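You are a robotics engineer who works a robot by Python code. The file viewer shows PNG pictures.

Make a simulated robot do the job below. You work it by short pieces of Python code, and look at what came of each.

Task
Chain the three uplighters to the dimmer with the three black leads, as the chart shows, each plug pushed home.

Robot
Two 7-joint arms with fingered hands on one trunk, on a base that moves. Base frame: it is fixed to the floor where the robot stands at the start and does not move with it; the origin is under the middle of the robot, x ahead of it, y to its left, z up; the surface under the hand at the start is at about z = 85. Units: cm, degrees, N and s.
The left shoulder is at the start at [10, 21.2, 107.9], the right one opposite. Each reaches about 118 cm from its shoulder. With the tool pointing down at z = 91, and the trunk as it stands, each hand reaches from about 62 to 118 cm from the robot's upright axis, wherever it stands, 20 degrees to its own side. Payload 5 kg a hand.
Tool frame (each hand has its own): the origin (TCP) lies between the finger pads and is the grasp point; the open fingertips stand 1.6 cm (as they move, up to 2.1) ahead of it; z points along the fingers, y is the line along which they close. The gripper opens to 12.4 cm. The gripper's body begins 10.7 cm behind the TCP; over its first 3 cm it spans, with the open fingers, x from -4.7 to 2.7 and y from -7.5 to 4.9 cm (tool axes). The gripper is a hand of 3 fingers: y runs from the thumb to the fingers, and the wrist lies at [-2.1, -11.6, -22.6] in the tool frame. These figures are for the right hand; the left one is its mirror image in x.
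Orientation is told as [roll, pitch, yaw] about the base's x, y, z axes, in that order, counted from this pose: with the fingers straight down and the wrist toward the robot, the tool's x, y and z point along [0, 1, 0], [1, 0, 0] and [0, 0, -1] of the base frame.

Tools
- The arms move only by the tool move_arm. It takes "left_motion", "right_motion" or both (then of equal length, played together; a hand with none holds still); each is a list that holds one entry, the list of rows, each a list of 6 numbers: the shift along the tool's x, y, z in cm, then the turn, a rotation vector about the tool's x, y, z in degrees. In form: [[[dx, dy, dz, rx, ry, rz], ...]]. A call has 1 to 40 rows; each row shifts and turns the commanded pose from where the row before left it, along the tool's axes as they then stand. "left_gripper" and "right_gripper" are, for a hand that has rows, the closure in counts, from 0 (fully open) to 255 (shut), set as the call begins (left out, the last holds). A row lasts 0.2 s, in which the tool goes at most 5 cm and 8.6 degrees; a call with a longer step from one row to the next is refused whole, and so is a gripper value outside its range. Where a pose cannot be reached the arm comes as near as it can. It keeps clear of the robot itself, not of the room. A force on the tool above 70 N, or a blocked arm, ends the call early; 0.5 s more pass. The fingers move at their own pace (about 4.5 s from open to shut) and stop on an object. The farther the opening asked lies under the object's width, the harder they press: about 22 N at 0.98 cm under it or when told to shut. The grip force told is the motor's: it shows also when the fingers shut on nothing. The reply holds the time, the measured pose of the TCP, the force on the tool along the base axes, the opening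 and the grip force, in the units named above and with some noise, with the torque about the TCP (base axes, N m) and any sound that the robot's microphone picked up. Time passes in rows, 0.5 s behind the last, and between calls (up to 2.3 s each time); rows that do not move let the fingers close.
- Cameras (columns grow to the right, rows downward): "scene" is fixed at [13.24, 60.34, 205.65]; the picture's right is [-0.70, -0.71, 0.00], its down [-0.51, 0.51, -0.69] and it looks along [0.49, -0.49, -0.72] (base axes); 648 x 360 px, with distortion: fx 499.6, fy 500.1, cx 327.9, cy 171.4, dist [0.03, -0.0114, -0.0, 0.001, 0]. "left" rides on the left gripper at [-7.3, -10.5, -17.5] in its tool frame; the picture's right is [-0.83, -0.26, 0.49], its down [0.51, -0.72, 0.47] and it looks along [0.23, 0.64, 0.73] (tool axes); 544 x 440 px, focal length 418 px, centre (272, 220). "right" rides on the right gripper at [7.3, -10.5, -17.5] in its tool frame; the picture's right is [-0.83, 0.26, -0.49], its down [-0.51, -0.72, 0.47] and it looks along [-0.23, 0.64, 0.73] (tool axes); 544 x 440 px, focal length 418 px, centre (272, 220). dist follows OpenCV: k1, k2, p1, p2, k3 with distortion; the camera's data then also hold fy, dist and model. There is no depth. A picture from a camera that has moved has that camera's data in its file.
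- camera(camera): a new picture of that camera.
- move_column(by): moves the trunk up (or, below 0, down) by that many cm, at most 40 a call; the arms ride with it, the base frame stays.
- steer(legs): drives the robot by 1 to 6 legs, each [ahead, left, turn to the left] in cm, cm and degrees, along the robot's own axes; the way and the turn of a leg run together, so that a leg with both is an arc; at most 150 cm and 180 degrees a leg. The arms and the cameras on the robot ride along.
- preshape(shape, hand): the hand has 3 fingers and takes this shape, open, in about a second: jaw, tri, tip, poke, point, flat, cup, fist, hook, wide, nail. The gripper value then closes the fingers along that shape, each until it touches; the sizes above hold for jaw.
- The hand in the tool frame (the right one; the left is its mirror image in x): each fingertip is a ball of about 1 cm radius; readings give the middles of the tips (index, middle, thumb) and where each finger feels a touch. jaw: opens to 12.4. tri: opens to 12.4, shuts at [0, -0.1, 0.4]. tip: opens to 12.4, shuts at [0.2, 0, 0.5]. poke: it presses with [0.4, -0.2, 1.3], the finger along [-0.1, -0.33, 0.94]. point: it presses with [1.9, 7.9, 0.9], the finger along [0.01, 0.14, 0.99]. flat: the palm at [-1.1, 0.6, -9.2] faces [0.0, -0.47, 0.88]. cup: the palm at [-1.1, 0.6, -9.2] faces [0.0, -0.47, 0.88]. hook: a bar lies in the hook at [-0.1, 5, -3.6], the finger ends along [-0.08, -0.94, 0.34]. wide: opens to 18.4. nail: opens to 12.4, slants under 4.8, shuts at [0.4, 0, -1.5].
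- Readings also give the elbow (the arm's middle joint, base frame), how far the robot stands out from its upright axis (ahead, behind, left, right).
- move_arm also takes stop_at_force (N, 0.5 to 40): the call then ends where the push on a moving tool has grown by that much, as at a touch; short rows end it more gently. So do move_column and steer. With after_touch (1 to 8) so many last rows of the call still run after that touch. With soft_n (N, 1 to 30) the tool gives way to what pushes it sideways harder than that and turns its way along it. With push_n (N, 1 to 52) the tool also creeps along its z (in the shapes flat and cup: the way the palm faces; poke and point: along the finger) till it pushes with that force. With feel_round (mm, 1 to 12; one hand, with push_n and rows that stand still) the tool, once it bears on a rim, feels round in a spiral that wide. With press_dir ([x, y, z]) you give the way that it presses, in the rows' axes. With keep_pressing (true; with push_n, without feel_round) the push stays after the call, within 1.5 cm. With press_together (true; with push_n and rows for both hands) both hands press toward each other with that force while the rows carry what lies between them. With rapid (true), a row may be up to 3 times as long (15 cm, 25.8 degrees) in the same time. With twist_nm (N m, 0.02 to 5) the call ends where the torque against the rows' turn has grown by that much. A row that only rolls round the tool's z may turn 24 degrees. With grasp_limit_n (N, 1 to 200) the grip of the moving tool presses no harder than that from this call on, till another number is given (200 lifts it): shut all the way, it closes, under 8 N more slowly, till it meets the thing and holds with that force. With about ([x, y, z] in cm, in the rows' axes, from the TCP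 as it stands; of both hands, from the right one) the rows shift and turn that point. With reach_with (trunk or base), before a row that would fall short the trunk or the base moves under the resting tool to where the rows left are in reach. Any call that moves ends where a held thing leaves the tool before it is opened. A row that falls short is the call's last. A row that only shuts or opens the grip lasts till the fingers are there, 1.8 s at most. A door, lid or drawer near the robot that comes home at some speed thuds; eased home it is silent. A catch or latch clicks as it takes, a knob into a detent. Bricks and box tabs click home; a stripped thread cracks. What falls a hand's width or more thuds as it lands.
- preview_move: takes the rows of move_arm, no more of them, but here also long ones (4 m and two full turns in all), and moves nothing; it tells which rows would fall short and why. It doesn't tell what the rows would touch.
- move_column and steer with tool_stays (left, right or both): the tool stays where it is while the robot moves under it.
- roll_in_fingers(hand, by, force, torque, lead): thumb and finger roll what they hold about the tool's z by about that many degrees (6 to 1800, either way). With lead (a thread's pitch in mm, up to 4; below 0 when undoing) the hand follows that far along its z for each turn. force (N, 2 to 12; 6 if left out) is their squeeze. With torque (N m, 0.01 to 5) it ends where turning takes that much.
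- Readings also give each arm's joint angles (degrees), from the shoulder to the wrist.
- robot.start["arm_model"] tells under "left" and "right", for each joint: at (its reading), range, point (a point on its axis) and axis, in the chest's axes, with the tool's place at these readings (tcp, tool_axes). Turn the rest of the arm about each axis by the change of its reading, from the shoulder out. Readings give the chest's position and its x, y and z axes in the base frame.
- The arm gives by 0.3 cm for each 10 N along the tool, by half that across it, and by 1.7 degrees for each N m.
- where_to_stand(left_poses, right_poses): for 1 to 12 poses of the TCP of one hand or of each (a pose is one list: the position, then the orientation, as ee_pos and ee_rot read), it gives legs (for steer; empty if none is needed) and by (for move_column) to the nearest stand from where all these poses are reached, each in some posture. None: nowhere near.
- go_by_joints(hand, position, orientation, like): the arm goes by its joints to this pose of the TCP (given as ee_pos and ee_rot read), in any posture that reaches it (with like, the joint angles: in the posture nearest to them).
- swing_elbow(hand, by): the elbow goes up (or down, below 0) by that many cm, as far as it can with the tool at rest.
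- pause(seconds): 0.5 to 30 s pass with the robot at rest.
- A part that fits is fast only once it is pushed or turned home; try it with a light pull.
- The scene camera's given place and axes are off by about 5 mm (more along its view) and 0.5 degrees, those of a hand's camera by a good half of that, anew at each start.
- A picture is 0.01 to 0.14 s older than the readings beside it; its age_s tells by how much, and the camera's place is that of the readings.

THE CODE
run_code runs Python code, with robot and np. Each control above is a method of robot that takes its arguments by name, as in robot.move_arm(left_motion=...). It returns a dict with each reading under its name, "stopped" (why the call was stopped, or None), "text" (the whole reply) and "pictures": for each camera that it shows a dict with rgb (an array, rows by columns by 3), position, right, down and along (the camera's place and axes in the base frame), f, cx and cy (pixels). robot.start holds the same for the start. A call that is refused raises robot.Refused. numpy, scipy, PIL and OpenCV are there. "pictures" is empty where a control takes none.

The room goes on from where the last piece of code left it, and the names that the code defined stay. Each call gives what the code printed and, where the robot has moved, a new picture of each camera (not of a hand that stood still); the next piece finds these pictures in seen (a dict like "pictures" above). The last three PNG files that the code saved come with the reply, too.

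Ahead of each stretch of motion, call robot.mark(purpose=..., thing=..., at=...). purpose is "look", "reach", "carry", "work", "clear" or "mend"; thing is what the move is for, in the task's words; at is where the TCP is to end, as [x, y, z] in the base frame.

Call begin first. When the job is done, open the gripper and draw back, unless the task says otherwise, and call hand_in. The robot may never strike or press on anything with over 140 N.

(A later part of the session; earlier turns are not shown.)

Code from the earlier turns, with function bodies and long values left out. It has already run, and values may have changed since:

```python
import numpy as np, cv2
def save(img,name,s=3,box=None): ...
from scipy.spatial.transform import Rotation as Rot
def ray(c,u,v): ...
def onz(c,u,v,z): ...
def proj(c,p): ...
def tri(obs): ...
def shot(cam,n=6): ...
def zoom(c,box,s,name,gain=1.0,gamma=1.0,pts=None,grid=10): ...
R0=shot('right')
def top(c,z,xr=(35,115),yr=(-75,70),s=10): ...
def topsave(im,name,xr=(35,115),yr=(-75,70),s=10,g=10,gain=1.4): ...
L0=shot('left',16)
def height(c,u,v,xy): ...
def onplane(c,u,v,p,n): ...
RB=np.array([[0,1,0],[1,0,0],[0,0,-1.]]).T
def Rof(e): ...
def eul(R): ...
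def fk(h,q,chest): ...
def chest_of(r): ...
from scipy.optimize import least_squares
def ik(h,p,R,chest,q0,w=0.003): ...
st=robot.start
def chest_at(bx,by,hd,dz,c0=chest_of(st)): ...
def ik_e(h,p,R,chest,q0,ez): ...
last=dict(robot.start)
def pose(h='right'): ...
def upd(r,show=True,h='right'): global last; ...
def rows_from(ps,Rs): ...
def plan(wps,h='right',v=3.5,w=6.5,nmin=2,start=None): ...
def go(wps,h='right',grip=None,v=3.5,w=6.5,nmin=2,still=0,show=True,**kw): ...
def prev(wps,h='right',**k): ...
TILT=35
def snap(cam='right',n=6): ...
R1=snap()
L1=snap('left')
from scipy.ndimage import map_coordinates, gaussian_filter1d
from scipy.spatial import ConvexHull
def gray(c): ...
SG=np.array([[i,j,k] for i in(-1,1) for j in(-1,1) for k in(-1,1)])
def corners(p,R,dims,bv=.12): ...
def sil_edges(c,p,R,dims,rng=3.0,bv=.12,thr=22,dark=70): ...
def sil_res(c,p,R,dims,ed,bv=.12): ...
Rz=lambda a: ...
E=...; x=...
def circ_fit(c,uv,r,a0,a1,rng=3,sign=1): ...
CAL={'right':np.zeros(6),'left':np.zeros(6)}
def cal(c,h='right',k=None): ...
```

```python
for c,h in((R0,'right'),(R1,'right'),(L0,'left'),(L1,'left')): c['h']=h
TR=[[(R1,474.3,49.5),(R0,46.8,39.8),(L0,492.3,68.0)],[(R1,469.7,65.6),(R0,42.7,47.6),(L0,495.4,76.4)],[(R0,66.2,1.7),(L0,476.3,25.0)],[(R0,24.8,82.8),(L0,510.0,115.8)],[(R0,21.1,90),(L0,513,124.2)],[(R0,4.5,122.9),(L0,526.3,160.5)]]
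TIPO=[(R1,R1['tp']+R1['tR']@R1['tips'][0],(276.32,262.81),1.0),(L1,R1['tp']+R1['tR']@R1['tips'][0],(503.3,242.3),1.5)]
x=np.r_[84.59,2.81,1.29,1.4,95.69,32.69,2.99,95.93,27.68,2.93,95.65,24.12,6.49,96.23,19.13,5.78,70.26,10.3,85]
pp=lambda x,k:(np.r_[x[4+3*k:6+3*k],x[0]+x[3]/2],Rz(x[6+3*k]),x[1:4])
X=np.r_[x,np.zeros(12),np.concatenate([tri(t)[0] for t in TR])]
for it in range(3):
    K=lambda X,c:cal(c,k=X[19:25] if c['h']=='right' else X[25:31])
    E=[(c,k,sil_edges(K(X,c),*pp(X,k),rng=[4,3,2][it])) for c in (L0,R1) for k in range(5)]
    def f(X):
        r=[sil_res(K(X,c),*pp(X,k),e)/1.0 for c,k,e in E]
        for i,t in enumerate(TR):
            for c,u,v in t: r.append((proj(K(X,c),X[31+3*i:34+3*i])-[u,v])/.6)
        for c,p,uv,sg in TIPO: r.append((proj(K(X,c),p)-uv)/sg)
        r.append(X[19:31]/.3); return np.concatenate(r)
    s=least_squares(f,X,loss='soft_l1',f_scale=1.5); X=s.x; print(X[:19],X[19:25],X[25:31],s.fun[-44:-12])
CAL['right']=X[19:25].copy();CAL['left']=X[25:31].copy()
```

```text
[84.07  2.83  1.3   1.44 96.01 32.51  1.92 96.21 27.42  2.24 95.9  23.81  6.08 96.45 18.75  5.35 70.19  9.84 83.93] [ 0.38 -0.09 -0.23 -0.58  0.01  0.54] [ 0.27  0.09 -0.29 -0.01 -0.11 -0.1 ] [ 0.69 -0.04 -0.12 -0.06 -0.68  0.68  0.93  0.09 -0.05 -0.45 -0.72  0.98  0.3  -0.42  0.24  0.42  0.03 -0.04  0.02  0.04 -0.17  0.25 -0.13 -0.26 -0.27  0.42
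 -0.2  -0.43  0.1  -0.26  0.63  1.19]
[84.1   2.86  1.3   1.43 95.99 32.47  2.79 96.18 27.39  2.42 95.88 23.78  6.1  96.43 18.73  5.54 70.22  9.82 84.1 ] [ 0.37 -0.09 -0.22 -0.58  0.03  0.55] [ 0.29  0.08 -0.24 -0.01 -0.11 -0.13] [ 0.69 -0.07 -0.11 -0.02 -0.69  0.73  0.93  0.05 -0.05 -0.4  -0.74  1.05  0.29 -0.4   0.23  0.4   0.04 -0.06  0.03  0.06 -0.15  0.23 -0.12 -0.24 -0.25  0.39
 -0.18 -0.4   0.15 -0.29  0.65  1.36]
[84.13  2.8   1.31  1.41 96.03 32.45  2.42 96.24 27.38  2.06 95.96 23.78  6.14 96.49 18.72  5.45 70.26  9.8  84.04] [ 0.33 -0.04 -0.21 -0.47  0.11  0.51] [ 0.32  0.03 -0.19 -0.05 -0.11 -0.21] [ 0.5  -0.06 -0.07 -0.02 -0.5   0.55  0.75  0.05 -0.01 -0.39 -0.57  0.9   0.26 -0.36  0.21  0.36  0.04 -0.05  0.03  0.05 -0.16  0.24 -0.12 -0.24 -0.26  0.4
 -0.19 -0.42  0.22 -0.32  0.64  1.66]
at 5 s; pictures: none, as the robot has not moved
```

```python
def grasp_pose(xy,head,back=0.4,tilt=None):
    e=[tilt or TILT,0,head-90]; R=Rof(e)
    p=np.r_[xy,0]-back*Rz(head)[:,0]-R@np.array([0.05,-0.06,0.4]); return p[:2],e
g,e=grasp_pose([70.2,9.83],84.3); print(g,e)
robot.mark(purpose='reach',thing='plug of the first black lead',at=[g[0],g[1],85.8])
upd(robot.swing_elbow(hand='right',by=17))
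go([([*g,87.3],e)],grip=190,v=2)
R2=snap(); R2['h']='right'
go([([*g,85.0],e)],v=.2,stop_at_force=2.5)
R3=snap(); R3['h']='right'; L3=snap('left')
zoom(R3,(200,240,330,380),8,'a.png',1.8,.7);zoom(L3,(470,240,544,340),10,'b.png',1.8,.7);
```

```text
[70.19  9.16] [35, 0, -5.700000000000003]
t: 6.5 | right_ee_pos: [70.29, 9.29, 92.85] | right_ee_rot: [34.8, 0.0, -0.2] | right_ft_force: [0.4, 0.9, 0.7] | right_wrist_torque: [0.02, 0.02, 0.0] | right_gripper_width: 4.0 | right_grasp_force: 0.1 | right_shape: tip | right_fingertips: [[0.11, 2.81, 0.42], [-1.34, -0.39, -5.61], [-0.02, -3.01, 0.28]] | right_joint angles: [132.2, 39.0, -93.5, 121.6, -126.5, 56.2, -71.8] | right_elbow: [49.28, -48.33, 111.37]
t: 8.0 | right_ee_pos: [70.12, 9.23, 87.29] | right_ee_rot: [35.1, 0.2, -5.6] | right_ft_force: [0.7, -0.1, 0.3] | right_wrist_torque: [0.01, 0.0, -0.02] | right_gripper_width: 2.98 | right_grasp_force: 0.1 | right_shape: tip | right_fingertips: [[0.05, 2.48, 0.51], [-1.34, -0.42, -5.7], [0.04, -2.7, 0.46]] | right_joint angles: [127.6, 38.1, -95.5, 123.2, -136.4, 59.9, -63.0] | right_elbow: [49.88, -47.65, 108.22] | right joints allow a turn about the tool's z of: [360.0, -170.0]
t: 9.6 | right_ee_pos: [70.15, 9.23, 86.74] | right_ee_rot: [35.0, 0.2, -5.5] | right_ft_force: [-0.1, 0.3, 0.0] | right_wrist_torque: [-0.02, -0.04, -0.02] | right_gripper_width: 2.98 | right_grasp_force: 0.1 | right_shape: tip | right_fingertips: [[0.05, 2.48, 0.51], [-1.34, -0.42, -5.7], [0.04, -2.7, 0.46]] | right_joint angles: [127.0, 38.1, -95.7, 123.1, -137.0, 59.7, -62.9] | right_elbow: [49.77, -48.03, 107.85] | right joints allow a turn about the tool's z of: [360.0, -170.0] | stopped in row 6 (right hand): the force on the tool changed by as much as was asked; the commanded pose now lies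 on the row's line, as far along as the tool got
STOPPED stopped in row 6 (right hand): the force on the tool changed by as much as was asked; the commanded pose now lies on the row's line, as far along as the tool got
at 10 s; pictures: scene, right, a.png, b.png
```

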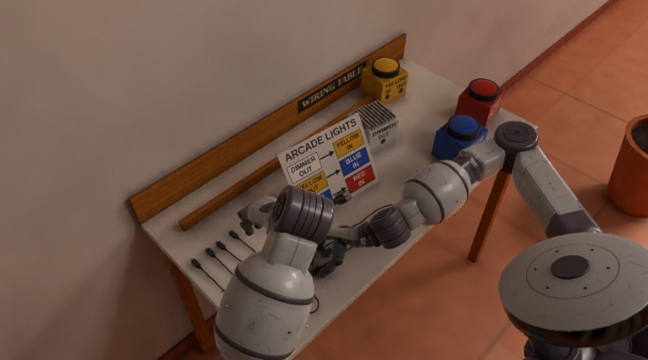

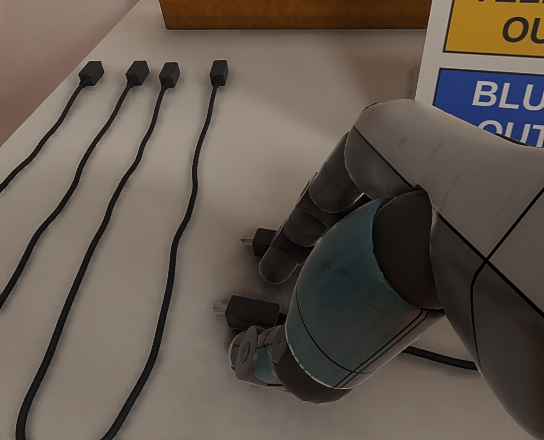

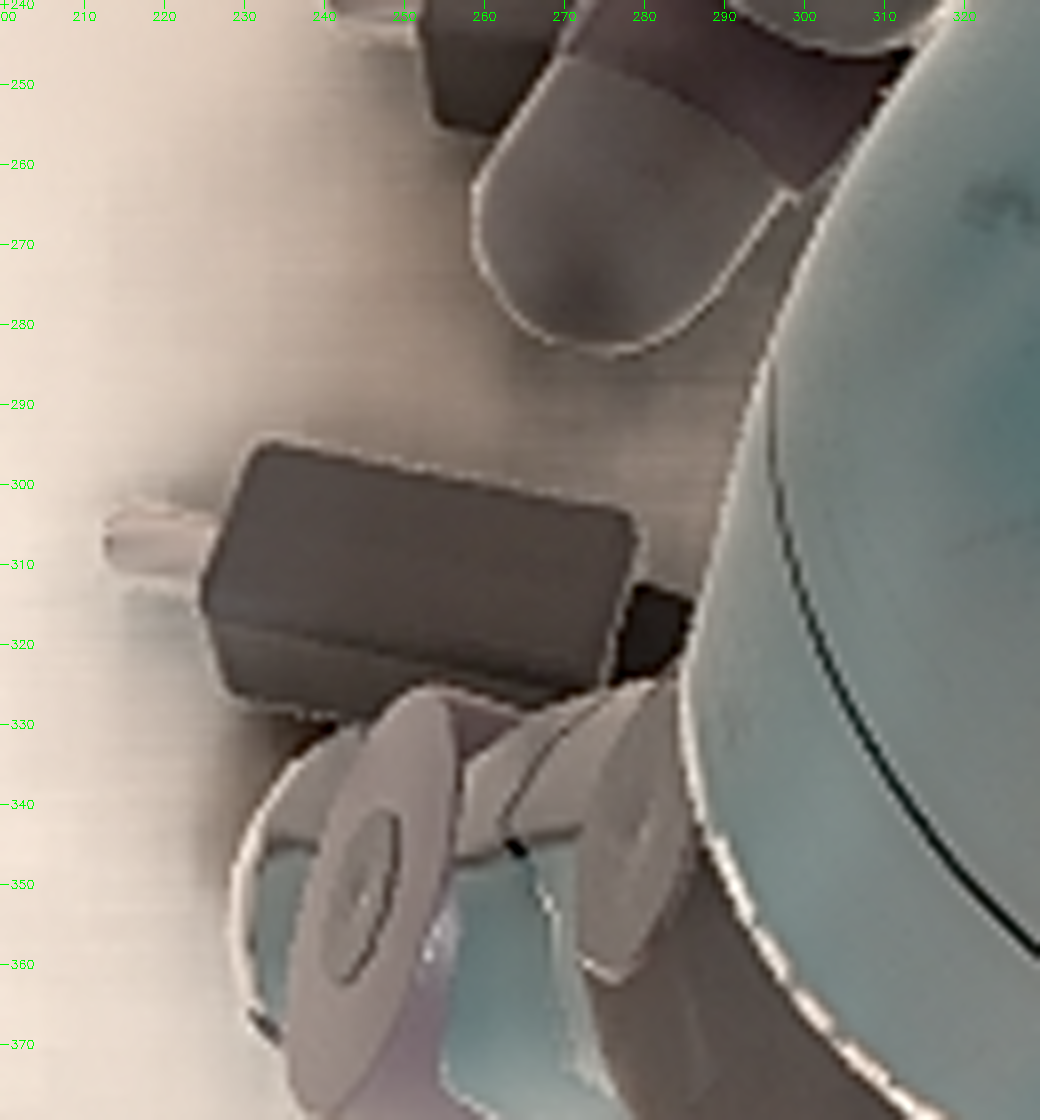

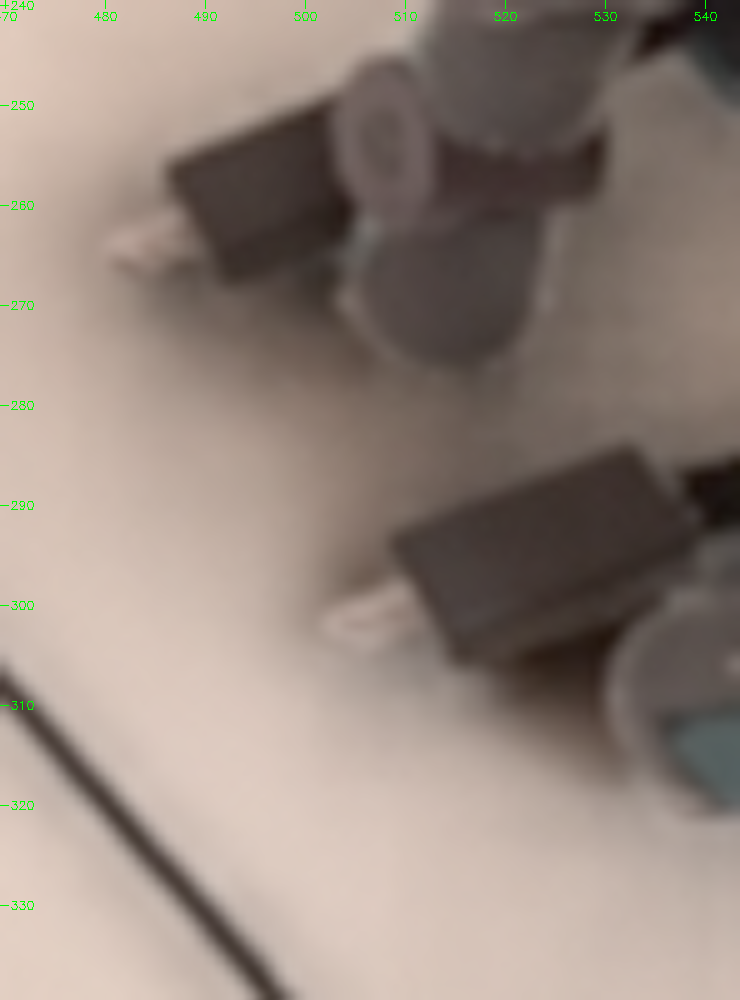

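```python
print(circ_fit(R3,(274.5,267.5),15.9,35,200,2))
L3['h']='left'
uv3=circ_fit(R3,(274.5,267.5),15.9,35,200,2)[0]
TIPO.append((R3,R3['tp']+R3['tR']@R3['tips'][0],uv3,1.0))
print(proj(cal(R3),TIPO[-1][1]))
# chart features between right views
def track(c1,c2,plane_p,plane_n,mask=None,n=80,win=15):
    a,b=cal(c1,c1['h']),cal(c2,c2['h']); g1,g2=gray(c1),gray(c2)
    U,V=np.meshgrid(np.arange(544.),np.arange(440.))
    d=((U-a['cx'])/a['f'])[...,None]*a['right']+((V-a['cy'])/a['f'])[...,None]*a['down']+a['along']
    W=a['position']+d*(((plane_p-a['position'])@plane_n)/(d@plane_n))[...,None]
    m=proj(b,W.reshape(-1,3)).reshape(440,544,2).astype(np.float32); w=cv2.remap(g2,m[...,0],m[...,1],cv2.INTER_CUBIC)
    ok=(cv2.remap(FREE[c2['h']],m[...,0],m[...,1],cv2.INTER_NEAREST)>0)&(FREE[c1['h']]>0)
    if mask is not None: ok&=mask(W)
    if ok.sum()<200: return []
    w=(w-w[ok].mean())/w[ok].std()*g1[ok].std()+g1[ok].mean()
    ok=cv2.erode(ok.astype(np.uint8),np.ones((win,win),np.uint8),borderValue=0)
    A_=np.clip(g1,0,255).astype(np.uint8);B_=np.clip(w,0,255).astype(np.uint8)
    p=cv2.goodFeaturesToTrack(A_,n,.1,9,mask=ok,blockSize=7)
    if p is None: return []
    q,st_,er=cv2.calcOpticalFlowPyrLK(A_,B_,p,None,winSize=(win,win),maxLevel=1)
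    q=q[:,0];p=p[:,0]; good=(st_[:,0]>0)&(np.linalg.norm(q-p-np.median(q-p,0),axis=1)<3)
    return [[(c1,*p[i]),(c2,*proj(b,onplane(a,*q[i],plane_p,plane_n)))] for i in np.where(good)[0]]
fr=np.full((440,544),255,np.uint8); cv2.fillPoly(fr,[np.array([[544,140],[410,92],[360,100],[290,160],[250,255],[200,295],[200,440],[544,440]])],0)
FREE={'right':fr,'left':fr[:,::-1].copy()}
cp=np.array([86.88,.15,90.67]); cn=np.cross([-.115,-.993,0],np.array([2.66,-.26,4.23])); cn/=np.linalg.norm(cn)
cm=lambda W:(W[...,1]<1)&(W[...,1]>-27.5)&(W[...,2]>85.3)&(W[...,2]<105)
T2=track(R3,R0,cp,cn,cm)+track(R1,R0,cp,cn,cm)+track(R2,R0,cp,cn,cm)+track(R2,R1,cp,cn,cm); print(len(T2),np.array([tri([(cal(c),u,v) for c,u,v in t])[1][0] for t in T2]))
TRA=TR+T2[::2]
X=np.r_[X[:31],np.concatenate([tri(t)[0] for t in TRA])]; 
for it in range(4):
    E=[(c,k,sil_edges(K(X,c),*pp(X,k),rng=[8,4,3,2][it],thr=15)[::2]) for c in (L0,R1,R2,R3) for k in range(5)]
    def f(X):
        C={id(c):K(X,c) for c in (L0,L1,R0,R1,R2,R3)}
        r=[sil_res(C[id(c)],*pp(X,k),e)/1.0 for c,k,e in E]
        for i,t in enumerate(TRA):
            for c,u,v in t: r.append((proj(C[id(c)],X[31+3*i:34+3*i])-[u,v])/.6)
        for c,p,uv,sg in TIPO: r.append((proj(C[id(c)],p)-uv)/sg)
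        r.append(X[19:31]/.3); return np.concatenate(r)
    s=least_squares(f,X,loss='soft_l1',f_scale=1.,max_nfev=20); X=s.x; print(X[:19],X[19:25],X[25:31],s.fun[-18:-12],np.median(abs(s.fun)))
zoom(R3,(200,240,330,380),8,'a.png',1.8,.7,pts=proj(K(X,R3),corners(*pp(X,4),bv=0)));
```

```text
(array([274.92, 267.19]), np.float64(15.19028522934229), np.float64(0.18207908002390438))
[271.55 266.52]
51 [0.02 0.03 0.05 0.04 0.01 0.03 0.03 0.04 0.04 0.04 0.04 0.04 0.02 0.01 0.02 0.02 0.02 0.   0.   0.01 0.   0.   0.01 0.01 0.01 0.02 0.   0.06 0.05 0.07 0.05
 0.05 0.04 0.05 0.04 0.07 0.04 0.06 0.06 0.05 0.04 0.06 0.07 0.05 0.07 0.06 0.01 0.01 0.01 0.01 0.  ]
[85.14  3.09  1.31  1.28 95.18 32.03  4.16 95.37 27.03  4.39 95.09 23.48  7.96 95.62 18.52  7.35 69.93  9.8  85.69] [ 0.32  0.07 -0.47 -0.07  0.01  0.22] [ 0.16  0.13 -0.12  0.19  0.1   0.03] [ 0.89  0.32  0.65  1.56 -2.68 -0.1 ] 0.42795640195341467
[85.26  3.08  1.3   1.29 95.09 31.98  4.1  95.3  26.99  4.27 95.04 23.46  7.68 95.61 18.51  7.31 69.86  9.77 87.49] [ 0.28  0.12 -0.58  0.08  0.1   0.11] [ 0.18  0.14 -0.25  0.22  0.09  0.01] [ 0.86  0.29  0.18  1.62 -2.69 -0.15] 0.40020015917953194
[85.24  3.07  1.31  1.29 95.14 32.01  4.44 95.36 27.02  4.62 95.11 23.49  7.85 95.65 18.53  7.42 69.89  9.78 87.82] [ 0.28  0.16 -0.54  0.15  0.09  0.08] [ 0.19  0.15 -0.24  0.23  0.04  0.03] [ 0.9   0.26  0.42  1.59 -2.66 -0.19] 0.3967565855745083
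[85.19  3.07  1.31  1.32 95.26 32.1   4.99 95.45 27.11  4.44 95.22 23.58  7.87 95.77 18.62  7.15 69.94  9.82 86.92] [ 0.23  0.27 -0.45  0.37  0.12  0.01] [ 0.23  0.17 -0.19  0.22 -0.03 -0.04] [ 1.53  0.16  0.84  1.6  -2.05 -0.27] 0.3438487931715943
at 10 s; pictures: a.png
```

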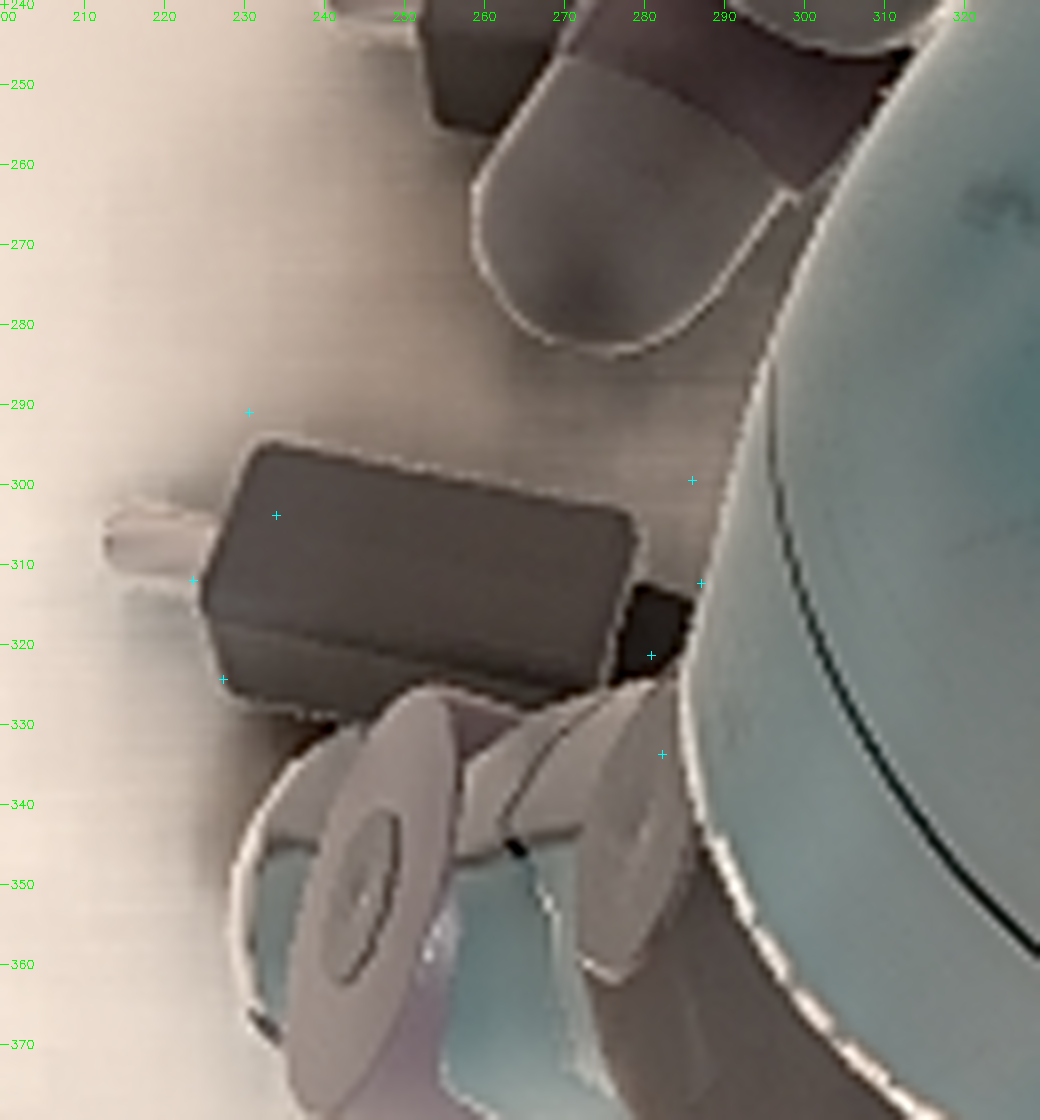

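```python
X=X.copy(); X[:4]=[85.0,2.65,1.3,1.3]; X[16:19]=[69.85,9.95,85]
pics=[L0,R0,R1,R2,R3]; n0=len(X); X2=np.r_[X,np.zeros(6*len(pics))]
def K2(X,c):
    i=[id(p) for p in pics].index(id(c)) if c is not L1 else 0
    return cal(c,k=(X[19:25] if c['h']=='right' else X[25:31])+X[n0+6*i:n0+6*i+6])
man=[(4+3,3,(240,295.6)),(7,3,(255,298.6)),(7,3,(272,302.2)),(3,1,(278.6,309)),(3,1,(275.7,322)),(7,5,(229.5,299.5)),(7,5,(225.3,311.5)),(5,4,(226,321)),(4,0,(234,328.2)),(4,0,(240,329.4))]
man=[(i,j,np.array(q)) for i,j,q in man]*3
for it in range(3):
    E=[(c,k,[e for e in sil_edges(K2(X2,c),*pp(X2,k),rng=[4,3,2][it],thr=15)[::2] if not(e[0]<4 and e[1]<4 and k<4 and False)]) for c in (L0,R1,R2,R3) for k in range(5) if not (c is R3 and k==4)]+[(R3,4,man)]
    def f(X):
        C={id(c):K2(X,c) for c in (L0,L1,R0,R1,R2,R3)}
        r=[sil_res(C[id(c)],*pp(X,k),e)/.7 for c,k,e in E]
        for i,t in enumerate(TRA):
            for c,u,v in t: r.append((proj(C[id(c)],X[31+3*i:34+3*i])-[u,v])/.5)
        r.append(X[n0:]/np.tile([.04,.04,.04,.07,.07,.07],len(pics)))
        for c,p,uv,sg in TIPO: r.append((proj(C[id(c)],p)-uv)/sg)
        r.append(X[19:31]/.3); return np.concatenate(r)
    s=least_squares(f,X2,loss='cauchy' if it else 'soft_l1',f_scale=1.5,max_nfev=15); X2=s.x; print(X2[:19],X2[19:25],X2[25:31],s.fun[-18:-12],np.median(abs(s.fun)))
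print(X2[n0:].reshape(-1,6))
zoom(R3,(200,240,330,380),8,'a.png',1.8,.7,pts=proj(K2(X2,R3),corners(*pp(X2,4),bv=0)));
for c in (R1,R2,R3): print(c['tR'].T@(c['position']-c['tp']), np.round(c['tR'].T@c['along'],4).tolist(),np.round(c['tR'].T@c['right'],4).tolist())
```

```text
[85.21  2.78  1.22  1.44 95.08 32.04  1.66 95.26 27.07  1.44 94.98 23.54  5.33 95.54 18.61  5.33 69.88  9.97 90.59] [ 0.24  0.34 -0.31  0.47 -0.01 -0.02] [ 0.32  0.26 -0.1   0.2  -0.05 -0.13] [ 1.7  -0.06  0.63  1.27 -1.33  0.04] 0.32036452716503383
[85.19  2.75  1.29  1.38 95.03 32.05  1.82 95.19 27.07  2.15 94.94 23.55  5.83 95.46 18.6   5.76 69.79 10.01 85.4 ] [ 0.25  0.11 -0.52 -0.01 -0.06  0.14] [ 0.15  0.13 -0.14  0.04  0.13  0.  ] [ 2.1  -0.32  0.39  0.89 -0.74  0.27] 0.18653903661912213
[85.17  2.74  1.3   1.38 95.07 32.07  2.2  95.24 27.08  2.17 94.99 23.56  6.05 95.51 18.61  5.84 69.8  10.02 84.79] [ 0.25  0.14 -0.51  0.03 -0.04  0.14] [ 0.11  0.1  -0.12 -0.    0.17 -0.04] [ 2.16 -0.41  0.41  0.96 -0.72  0.34] 0.1305040448978616
[[ 0.    0.   -0.   -0.    0.01 -0.  ]
 [-0.   -0.01 -0.01  0.02 -0.02  0.  ]
 [ 0.03  0.01 -0.02 -0.   -0.02  0.03]
 [ 0.01  0.08  0.01 -0.08  0.   -0.04]
 [-0.03 -0.04  0.02  0.04  0.03  0.01]]
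[  7.36 -10.48 -17.63] [-0.2323, 0.6397, 0.7326] [-0.8295, 0.2629, -0.4928]
[  7.27 -10.43 -17.77] [-0.2319, 0.6415, 0.7312] [-0.8299, 0.2617, -0.4928]
[  7.18 -10.58 -17.72] [-0.2329, 0.6414, 0.7311] [-0.83, 0.2606, -0.493]
at 10 s; pictures: a.png
```

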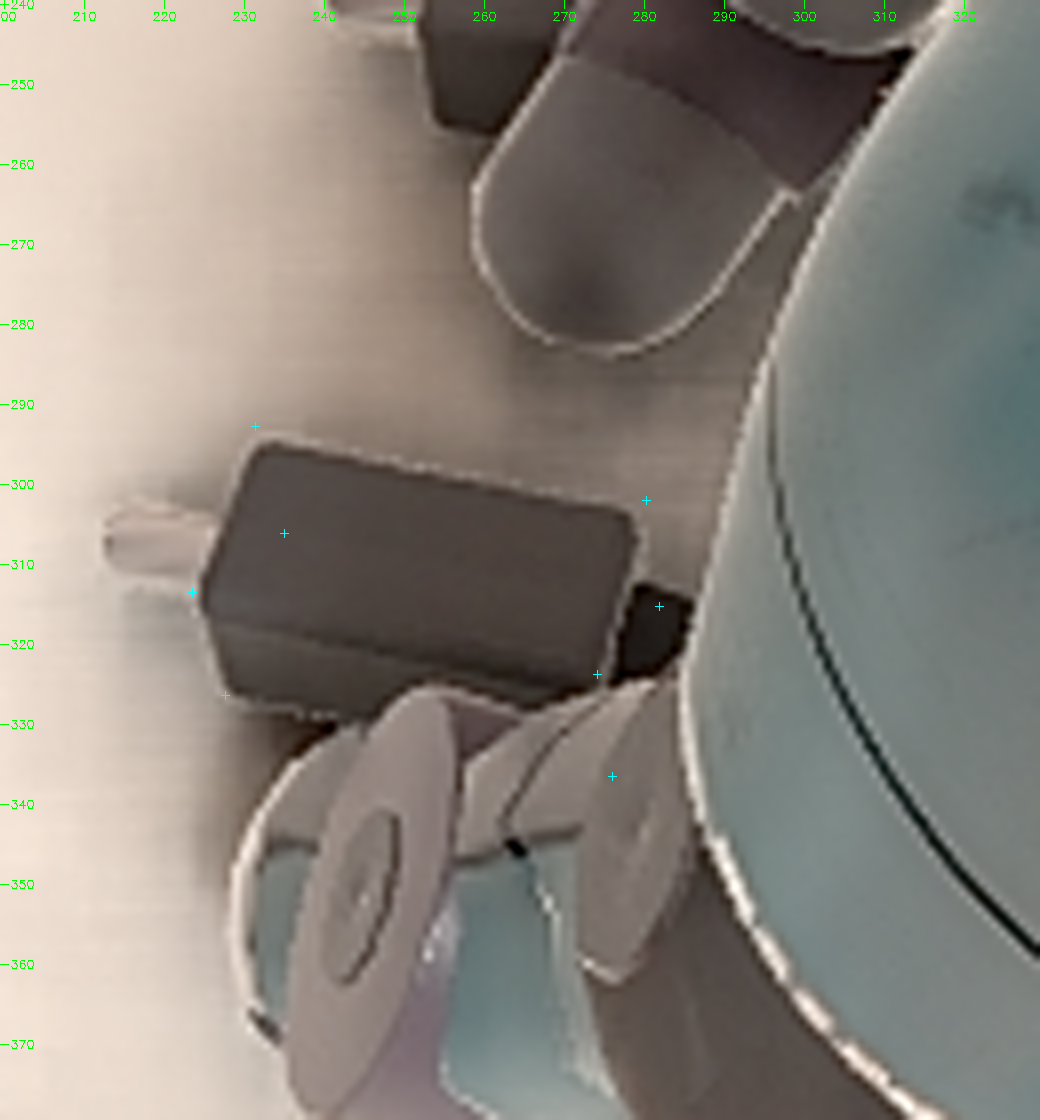

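```python
CAL['right']=X2[19:25].copy();CAL['left']=X2[25:31].copy(); DIM=np.array([2.72,1.32,1.34]); TZ=85.15
print([robot.camera(camera='right')['pictures']['right']['position'].tolist() for i in range(4)])
def rel(d,n=1,h='right',grip=None,still=0,rot=(0,0,0),show=True,**kw):
    p,R=pose(h); t=np.linspace(0,1,n+1)
    rows=rows_from([p+np.array(d,float)*x for x in t],[Rot.from_rotvec(np.radians(rot)*x).as_matrix()@R for x in t])+[[0.]*6]*still
    a={h+'_motion':[rows]}
    if grip is not None: a[h+'_gripper']=grip
    return upd(robot.move_arm(**a,**kw),show,h)
rel([-0.28,0.05,-0.14],1,grip=255,still=7)
R4=snap(); R4['h']='right'; L4=snap('left')
zoom(R4,(200,240,330,380),8,'a.png',1.8,.7);zoom(L4,(470,240,544,340),10,'b.png',1.8,.7);
```

```text
[[59.27, 5.97, 105.41], [59.27, 5.97, 105.41], [59.27, 5.97, 105.41], [59.27, 5.97, 105.41]]
t: 11.7 | right_ee_pos: [69.84, 9.35, 86.67] | right_ee_rot: [35.1, 0.3, -5.5] | right_ft_force: [-0.6, 1.3, 4.7] | right_mean force: [-1.14, 0.4, 3.62] | right_wrist_torque: [0.03, 0.07, -0.05] | right_gripper_width: 0.71 | right_grasp_force: 22.1 | right_shape: tip | right_fingertips: [[1.02, 1.19, 0.49], [-1.24, -0.52, -6.83], [-0.08, -1.36, 0.35]] | right_touch: [[0.61, 0.58, 0.42], -, [0.0, -1.0, 0.72]] | right_joint angles: [126.9, 38.0, -95.6, 123.4, -137.2, 60.0, -62.5] | right_elbow: [50.2, -47.9, 107.57] | right joints allow a turn about the tool's z of: [360.0, -170.0]
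at 12 s; pictures: scene, right, a.png, b.png
```

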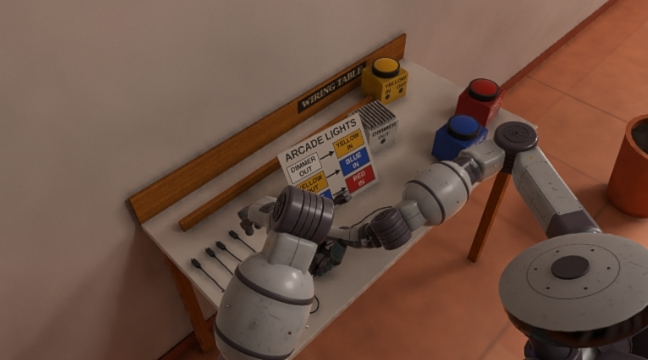

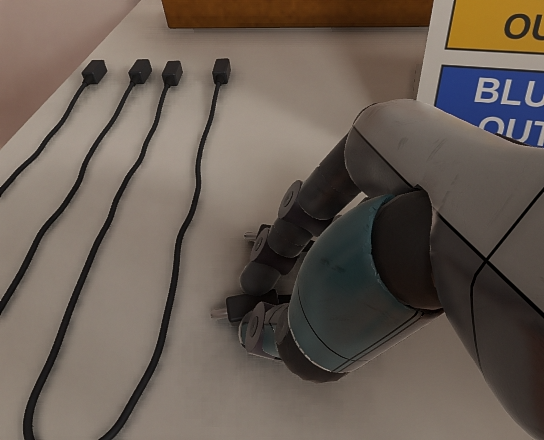

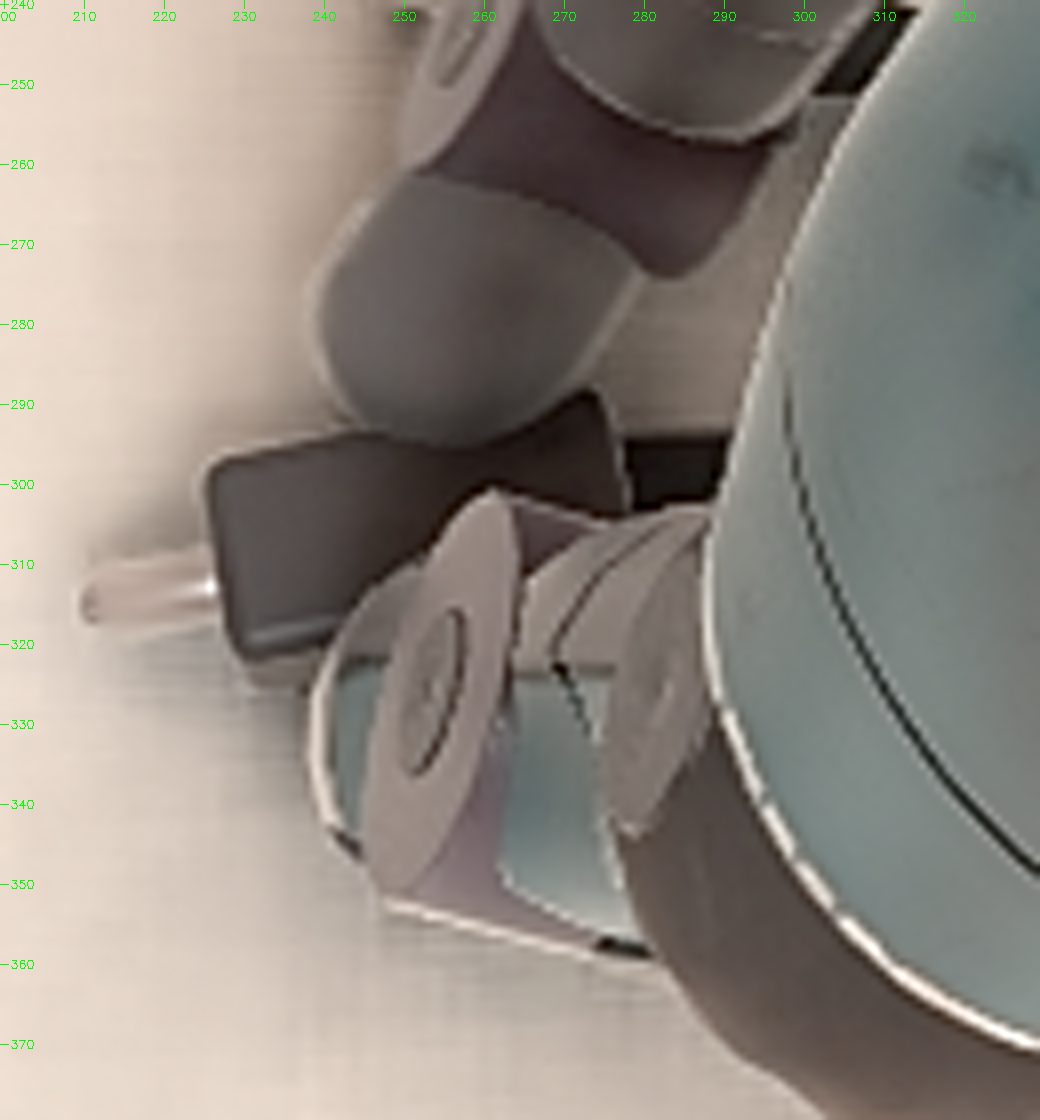

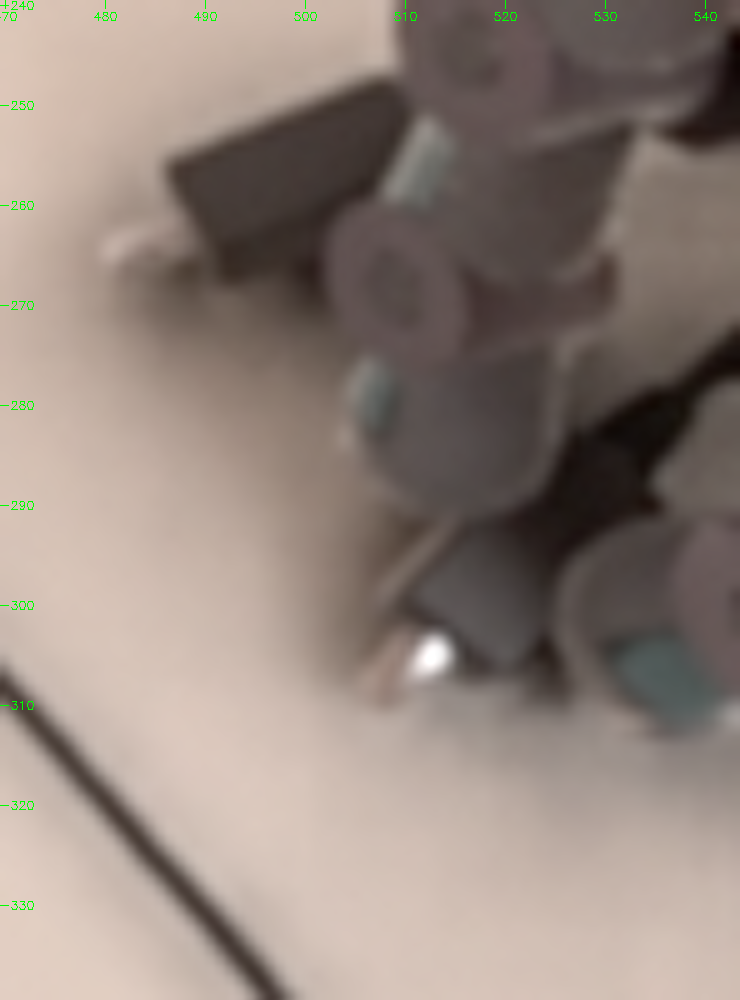

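```python
CT=np.array([7.28,-10.49,-17.6]); 
Mc=np.mean([c['tR'].T@np.array([c['right'],c['down'],c['along']]).T for c in (R1,R2,R3,R4)],0); Mc=Rot.from_matrix(Mc).as_matrix()
print([c['tR'].T@(c['position']-c['tp']) for c in (R1,R2,R3,R4)], RB.T@(R0['position']-st['right_ee_pos']))
a,b=cal(R4),cal(L4,'left')
print('pin R3',onz(cal(R3),212.5,306,TZ+.67),onz(cal(R3),219,302.5,TZ+.67),onz(cal(R3),217.5,311.3,TZ+.67))
man=[(7,3,(230,296)),(7,3,(241,293.8)),(7,3,(271,288.3)),(3,1,(276.3,293)),(3,1,(278,301)),(7,5,(225.3,302)),(7,5,(227.5,316)),(4,0,(233,322)),(4,0,(240,320.3))]
man=[(i,j,np.array(q)) for i,j,q in man]
def f(x):
    R=Rot.from_euler('xyz',x[3:],degrees=True).as_matrix(); p=x[:3]; C=corners(p,R,DIM,.05)
    return np.r_[sil_res(a,p,R,DIM,man),proj(a,p+R[:,0]*2.4)-[209.5,314.2],proj(b,p+R[:,0]*2.4)-[506.3,309],proj(b,C[7])-[510,299],proj(b,C[5])-[521,306]]
s=least_squares(f,[69.8,10,85.9,-20,0,106]); print(s.x,s.fun)
R=Rot.from_euler('xyz',s.x[3:],degrees=True).as_matrix()
for t in R4['tips'][[0,2]]: print(R.T@(R4['tp']+R4['tR']@t-s.x[:3]))
```

```text
[array([  7.36, -10.48, -17.63]), array([  7.27, -10.43, -17.77]), array([  7.18, -10.58, -17.72]), array([  7.33, -10.56, -17.67])] [  7.29 -10.61 -17.39]
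pin R3 [70.   12.36 85.82] [70.26 12.06 85.82] [69.71 12.   85.82]
[ 69.08  10.27  87.46 147.91  18.13  97.68] [ 0.19  0.17 -0.38  0.22  0.49  2.38  2.34  0.17 -0.23 -2.8  -0.74  0.99  2.38  0.18 -0.06 -1.53  1.24]
[-0.    1.39  1.62]
[-0.2  -1.22  0.69]
at 12 s; pictures: none, as the robot has not moved
```

```python
man=[(5,1,(230,296)),(5,1,(241,293.8)),(5,1,(271,288.3)),(3,1,(276.3,293)),(3,1,(278,301)),(7,5,(225.3,302)),(7,5,(227.5,316)),(6,2,(233,322)),(6,2,(240,320.3))]
man=[(i,j,np.array(q)) for i,j,q in man]
def f(x):
    R=Rot.from_euler('xyz',x[3:],degrees=True).as_matrix(); p=x[:3]; C=corners(p,R,DIM,.05)
    return np.r_[sil_res(a,p,R,DIM,man),proj(a,p+R[:,0]*2.36)-[209.5,314.2],proj(b,p+R[:,0]*2.36)-[506.3,309],proj(b,C[5])-[510,299],proj(b,C[7])-[521,306],proj(a,C[7])-[229,319]]
s=least_squares(f,[69.8,10,85.9,-20,0,106]); print(s.x,s.fun)
R=Rot.from_euler('xyz',s.x[3:],degrees=True).as_matrix()
for t in R4['tips'][[0,2]]: print(R.T@(R4['tp']+R4['tR']@t-s.x[:3]))
```

```text
[ 69.76  10.29  86.38 -26.38   1.48 107.85] [-0.78 -0.6  -0.58 -0.72 -0.45  0.39  0.23 -0.21 -0.62 -0.09 -1.25 -0.2   1.46  0.18  0.54 -1.18  1.95  0.12  1.41]
[-0.38 -1.39 -0.18]
[-0.25  1.28  0.59]
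at 12 s; pictures: none, as the robot has not moved
```

```python
robot.mark(purpose='carry',thing='plug of the first black lead',at=[58,-60,89])
rel([0,0,2.5],5,grip=255,grasp_limit_n=12)
R5=snap(); R5['h']='right'; L5=snap('left')
zoom(R5,(200,240,330,380),8,'a.png',1.8,.7);zoom(L5,(470,240,544,340),10,'b.png',1.8,.7);
```

```text
t: 13.2 | right_ee_pos: [69.84, 9.3, 88.95] | right_ee_rot: [35.0, 0.1, -5.5] | right_ft_force: [-1.0, 0.9, 0.3] | right_wrist_torque: [-0.05, -0.03, 0.03] | right_gripper_width: 0.71 | right_grasp_force: 5.5 | right_shape: tip | right_fingertips: [[0.25, 1.4, 0.55], [-1.35, -0.3, -6.99], [0.17, -1.65, 0.41]] | right_touch: [[0.29, 0.7, 0.55], -, [0.16, -0.68, 0.31]] | right_joint angles: [128.6, 38.1, -94.3, 123.7, -134.4, 61.0, -63.6] | right_elbow: [49.99, -47.96, 109.24] | right joints allow a turn about the tool's z of: [360.0, -170.0]
at 13 s; pictures: scene, right, a.png, b.png
```

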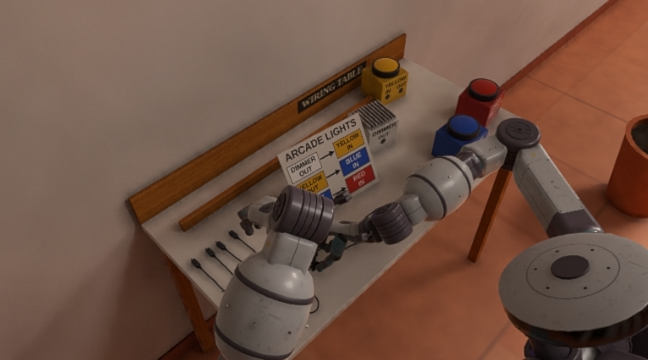

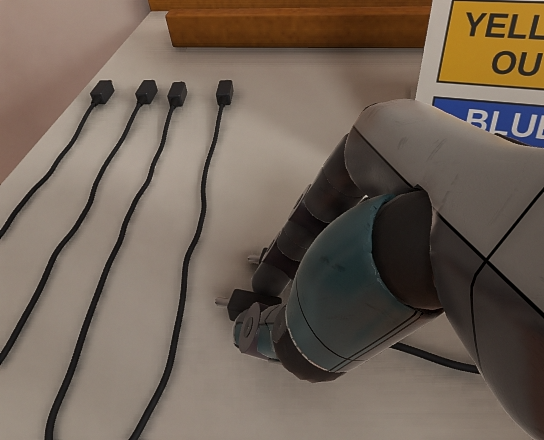

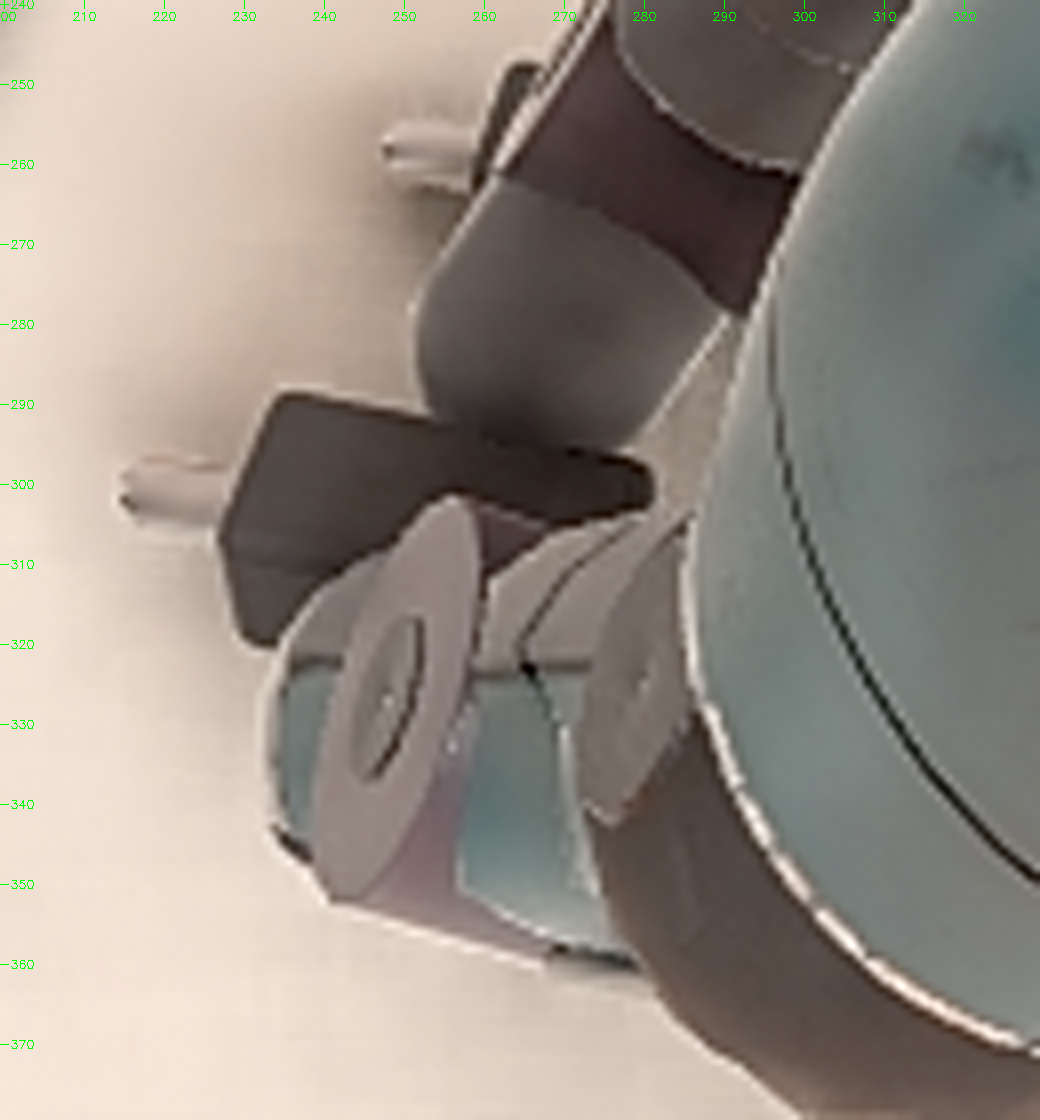

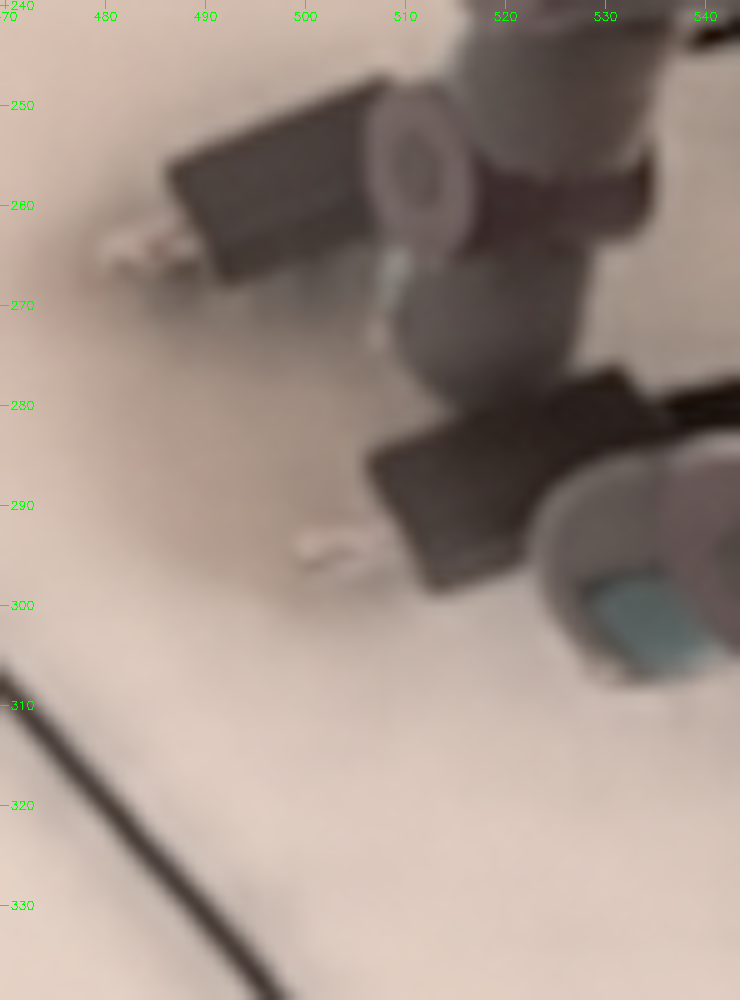

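```python
wp=[([69.5,4,97],[35,0,-20]),([66,-20,99],[35,0,-65]),([54,-52,93],[35,0,-90])]
prev(wp)
go(wp,v=3,w=5)
R6=snap(); R6['h']='right'
zoom(R6,(60,120,400,420),4,'a.png',1.8,.7,grid=20);
```

```text
22 right hand would fall short: row 18, 20 (row 18: joint 4 at its end (1 is at the shoulder); short by 3.5 cm and 2.0 degrees; the last pose is in reach with the trunk moved by 5.0 cm; with reach_with the robot looks for a place from which the rows are in reach)
right fingertips at the last pose, as now bent (base frame): [[54.5, -53.4, 92.7], [48.9, -51.7, 98.0], [54.4, -50.4, 92.8]]
t: 17.9 | right_ee_pos: [60.75, -37.73, 96.96] | right_ee_rot: [34.9, -0.1, -79.1] | right_ft_force: [0.2, 0.6, -0.1] | right_wrist_torque: [-0.02, 0.03, 0.01] | right_gripper_width: 0.73 | right_grasp_force: 4.7 | right_shape: tip | right_fingertips: [[0.25, 1.4, 0.55], [-1.35, -0.3, -6.99], [0.17, -1.65, 0.41]] | right_touch: [[0.32, 0.71, 0.52], -, [0.23, -0.68, 0.4]] | right_joint angles: [137.1, 79.3, -90.4, 143.8, -129.5, 105.6, -33.0] | right_elbow: [22.0, -67.55, 110.13] | right hand out of reach, approached as far as the arm can: row 21 (row 21: joint 4 at its end (1 is at the shoulder); short by 3.1 cm and 2.0 degrees) | right joints allow a turn about the tool's z of: [240.0, 0.0]
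at 18 s; pictures: scene, right, a.png
```

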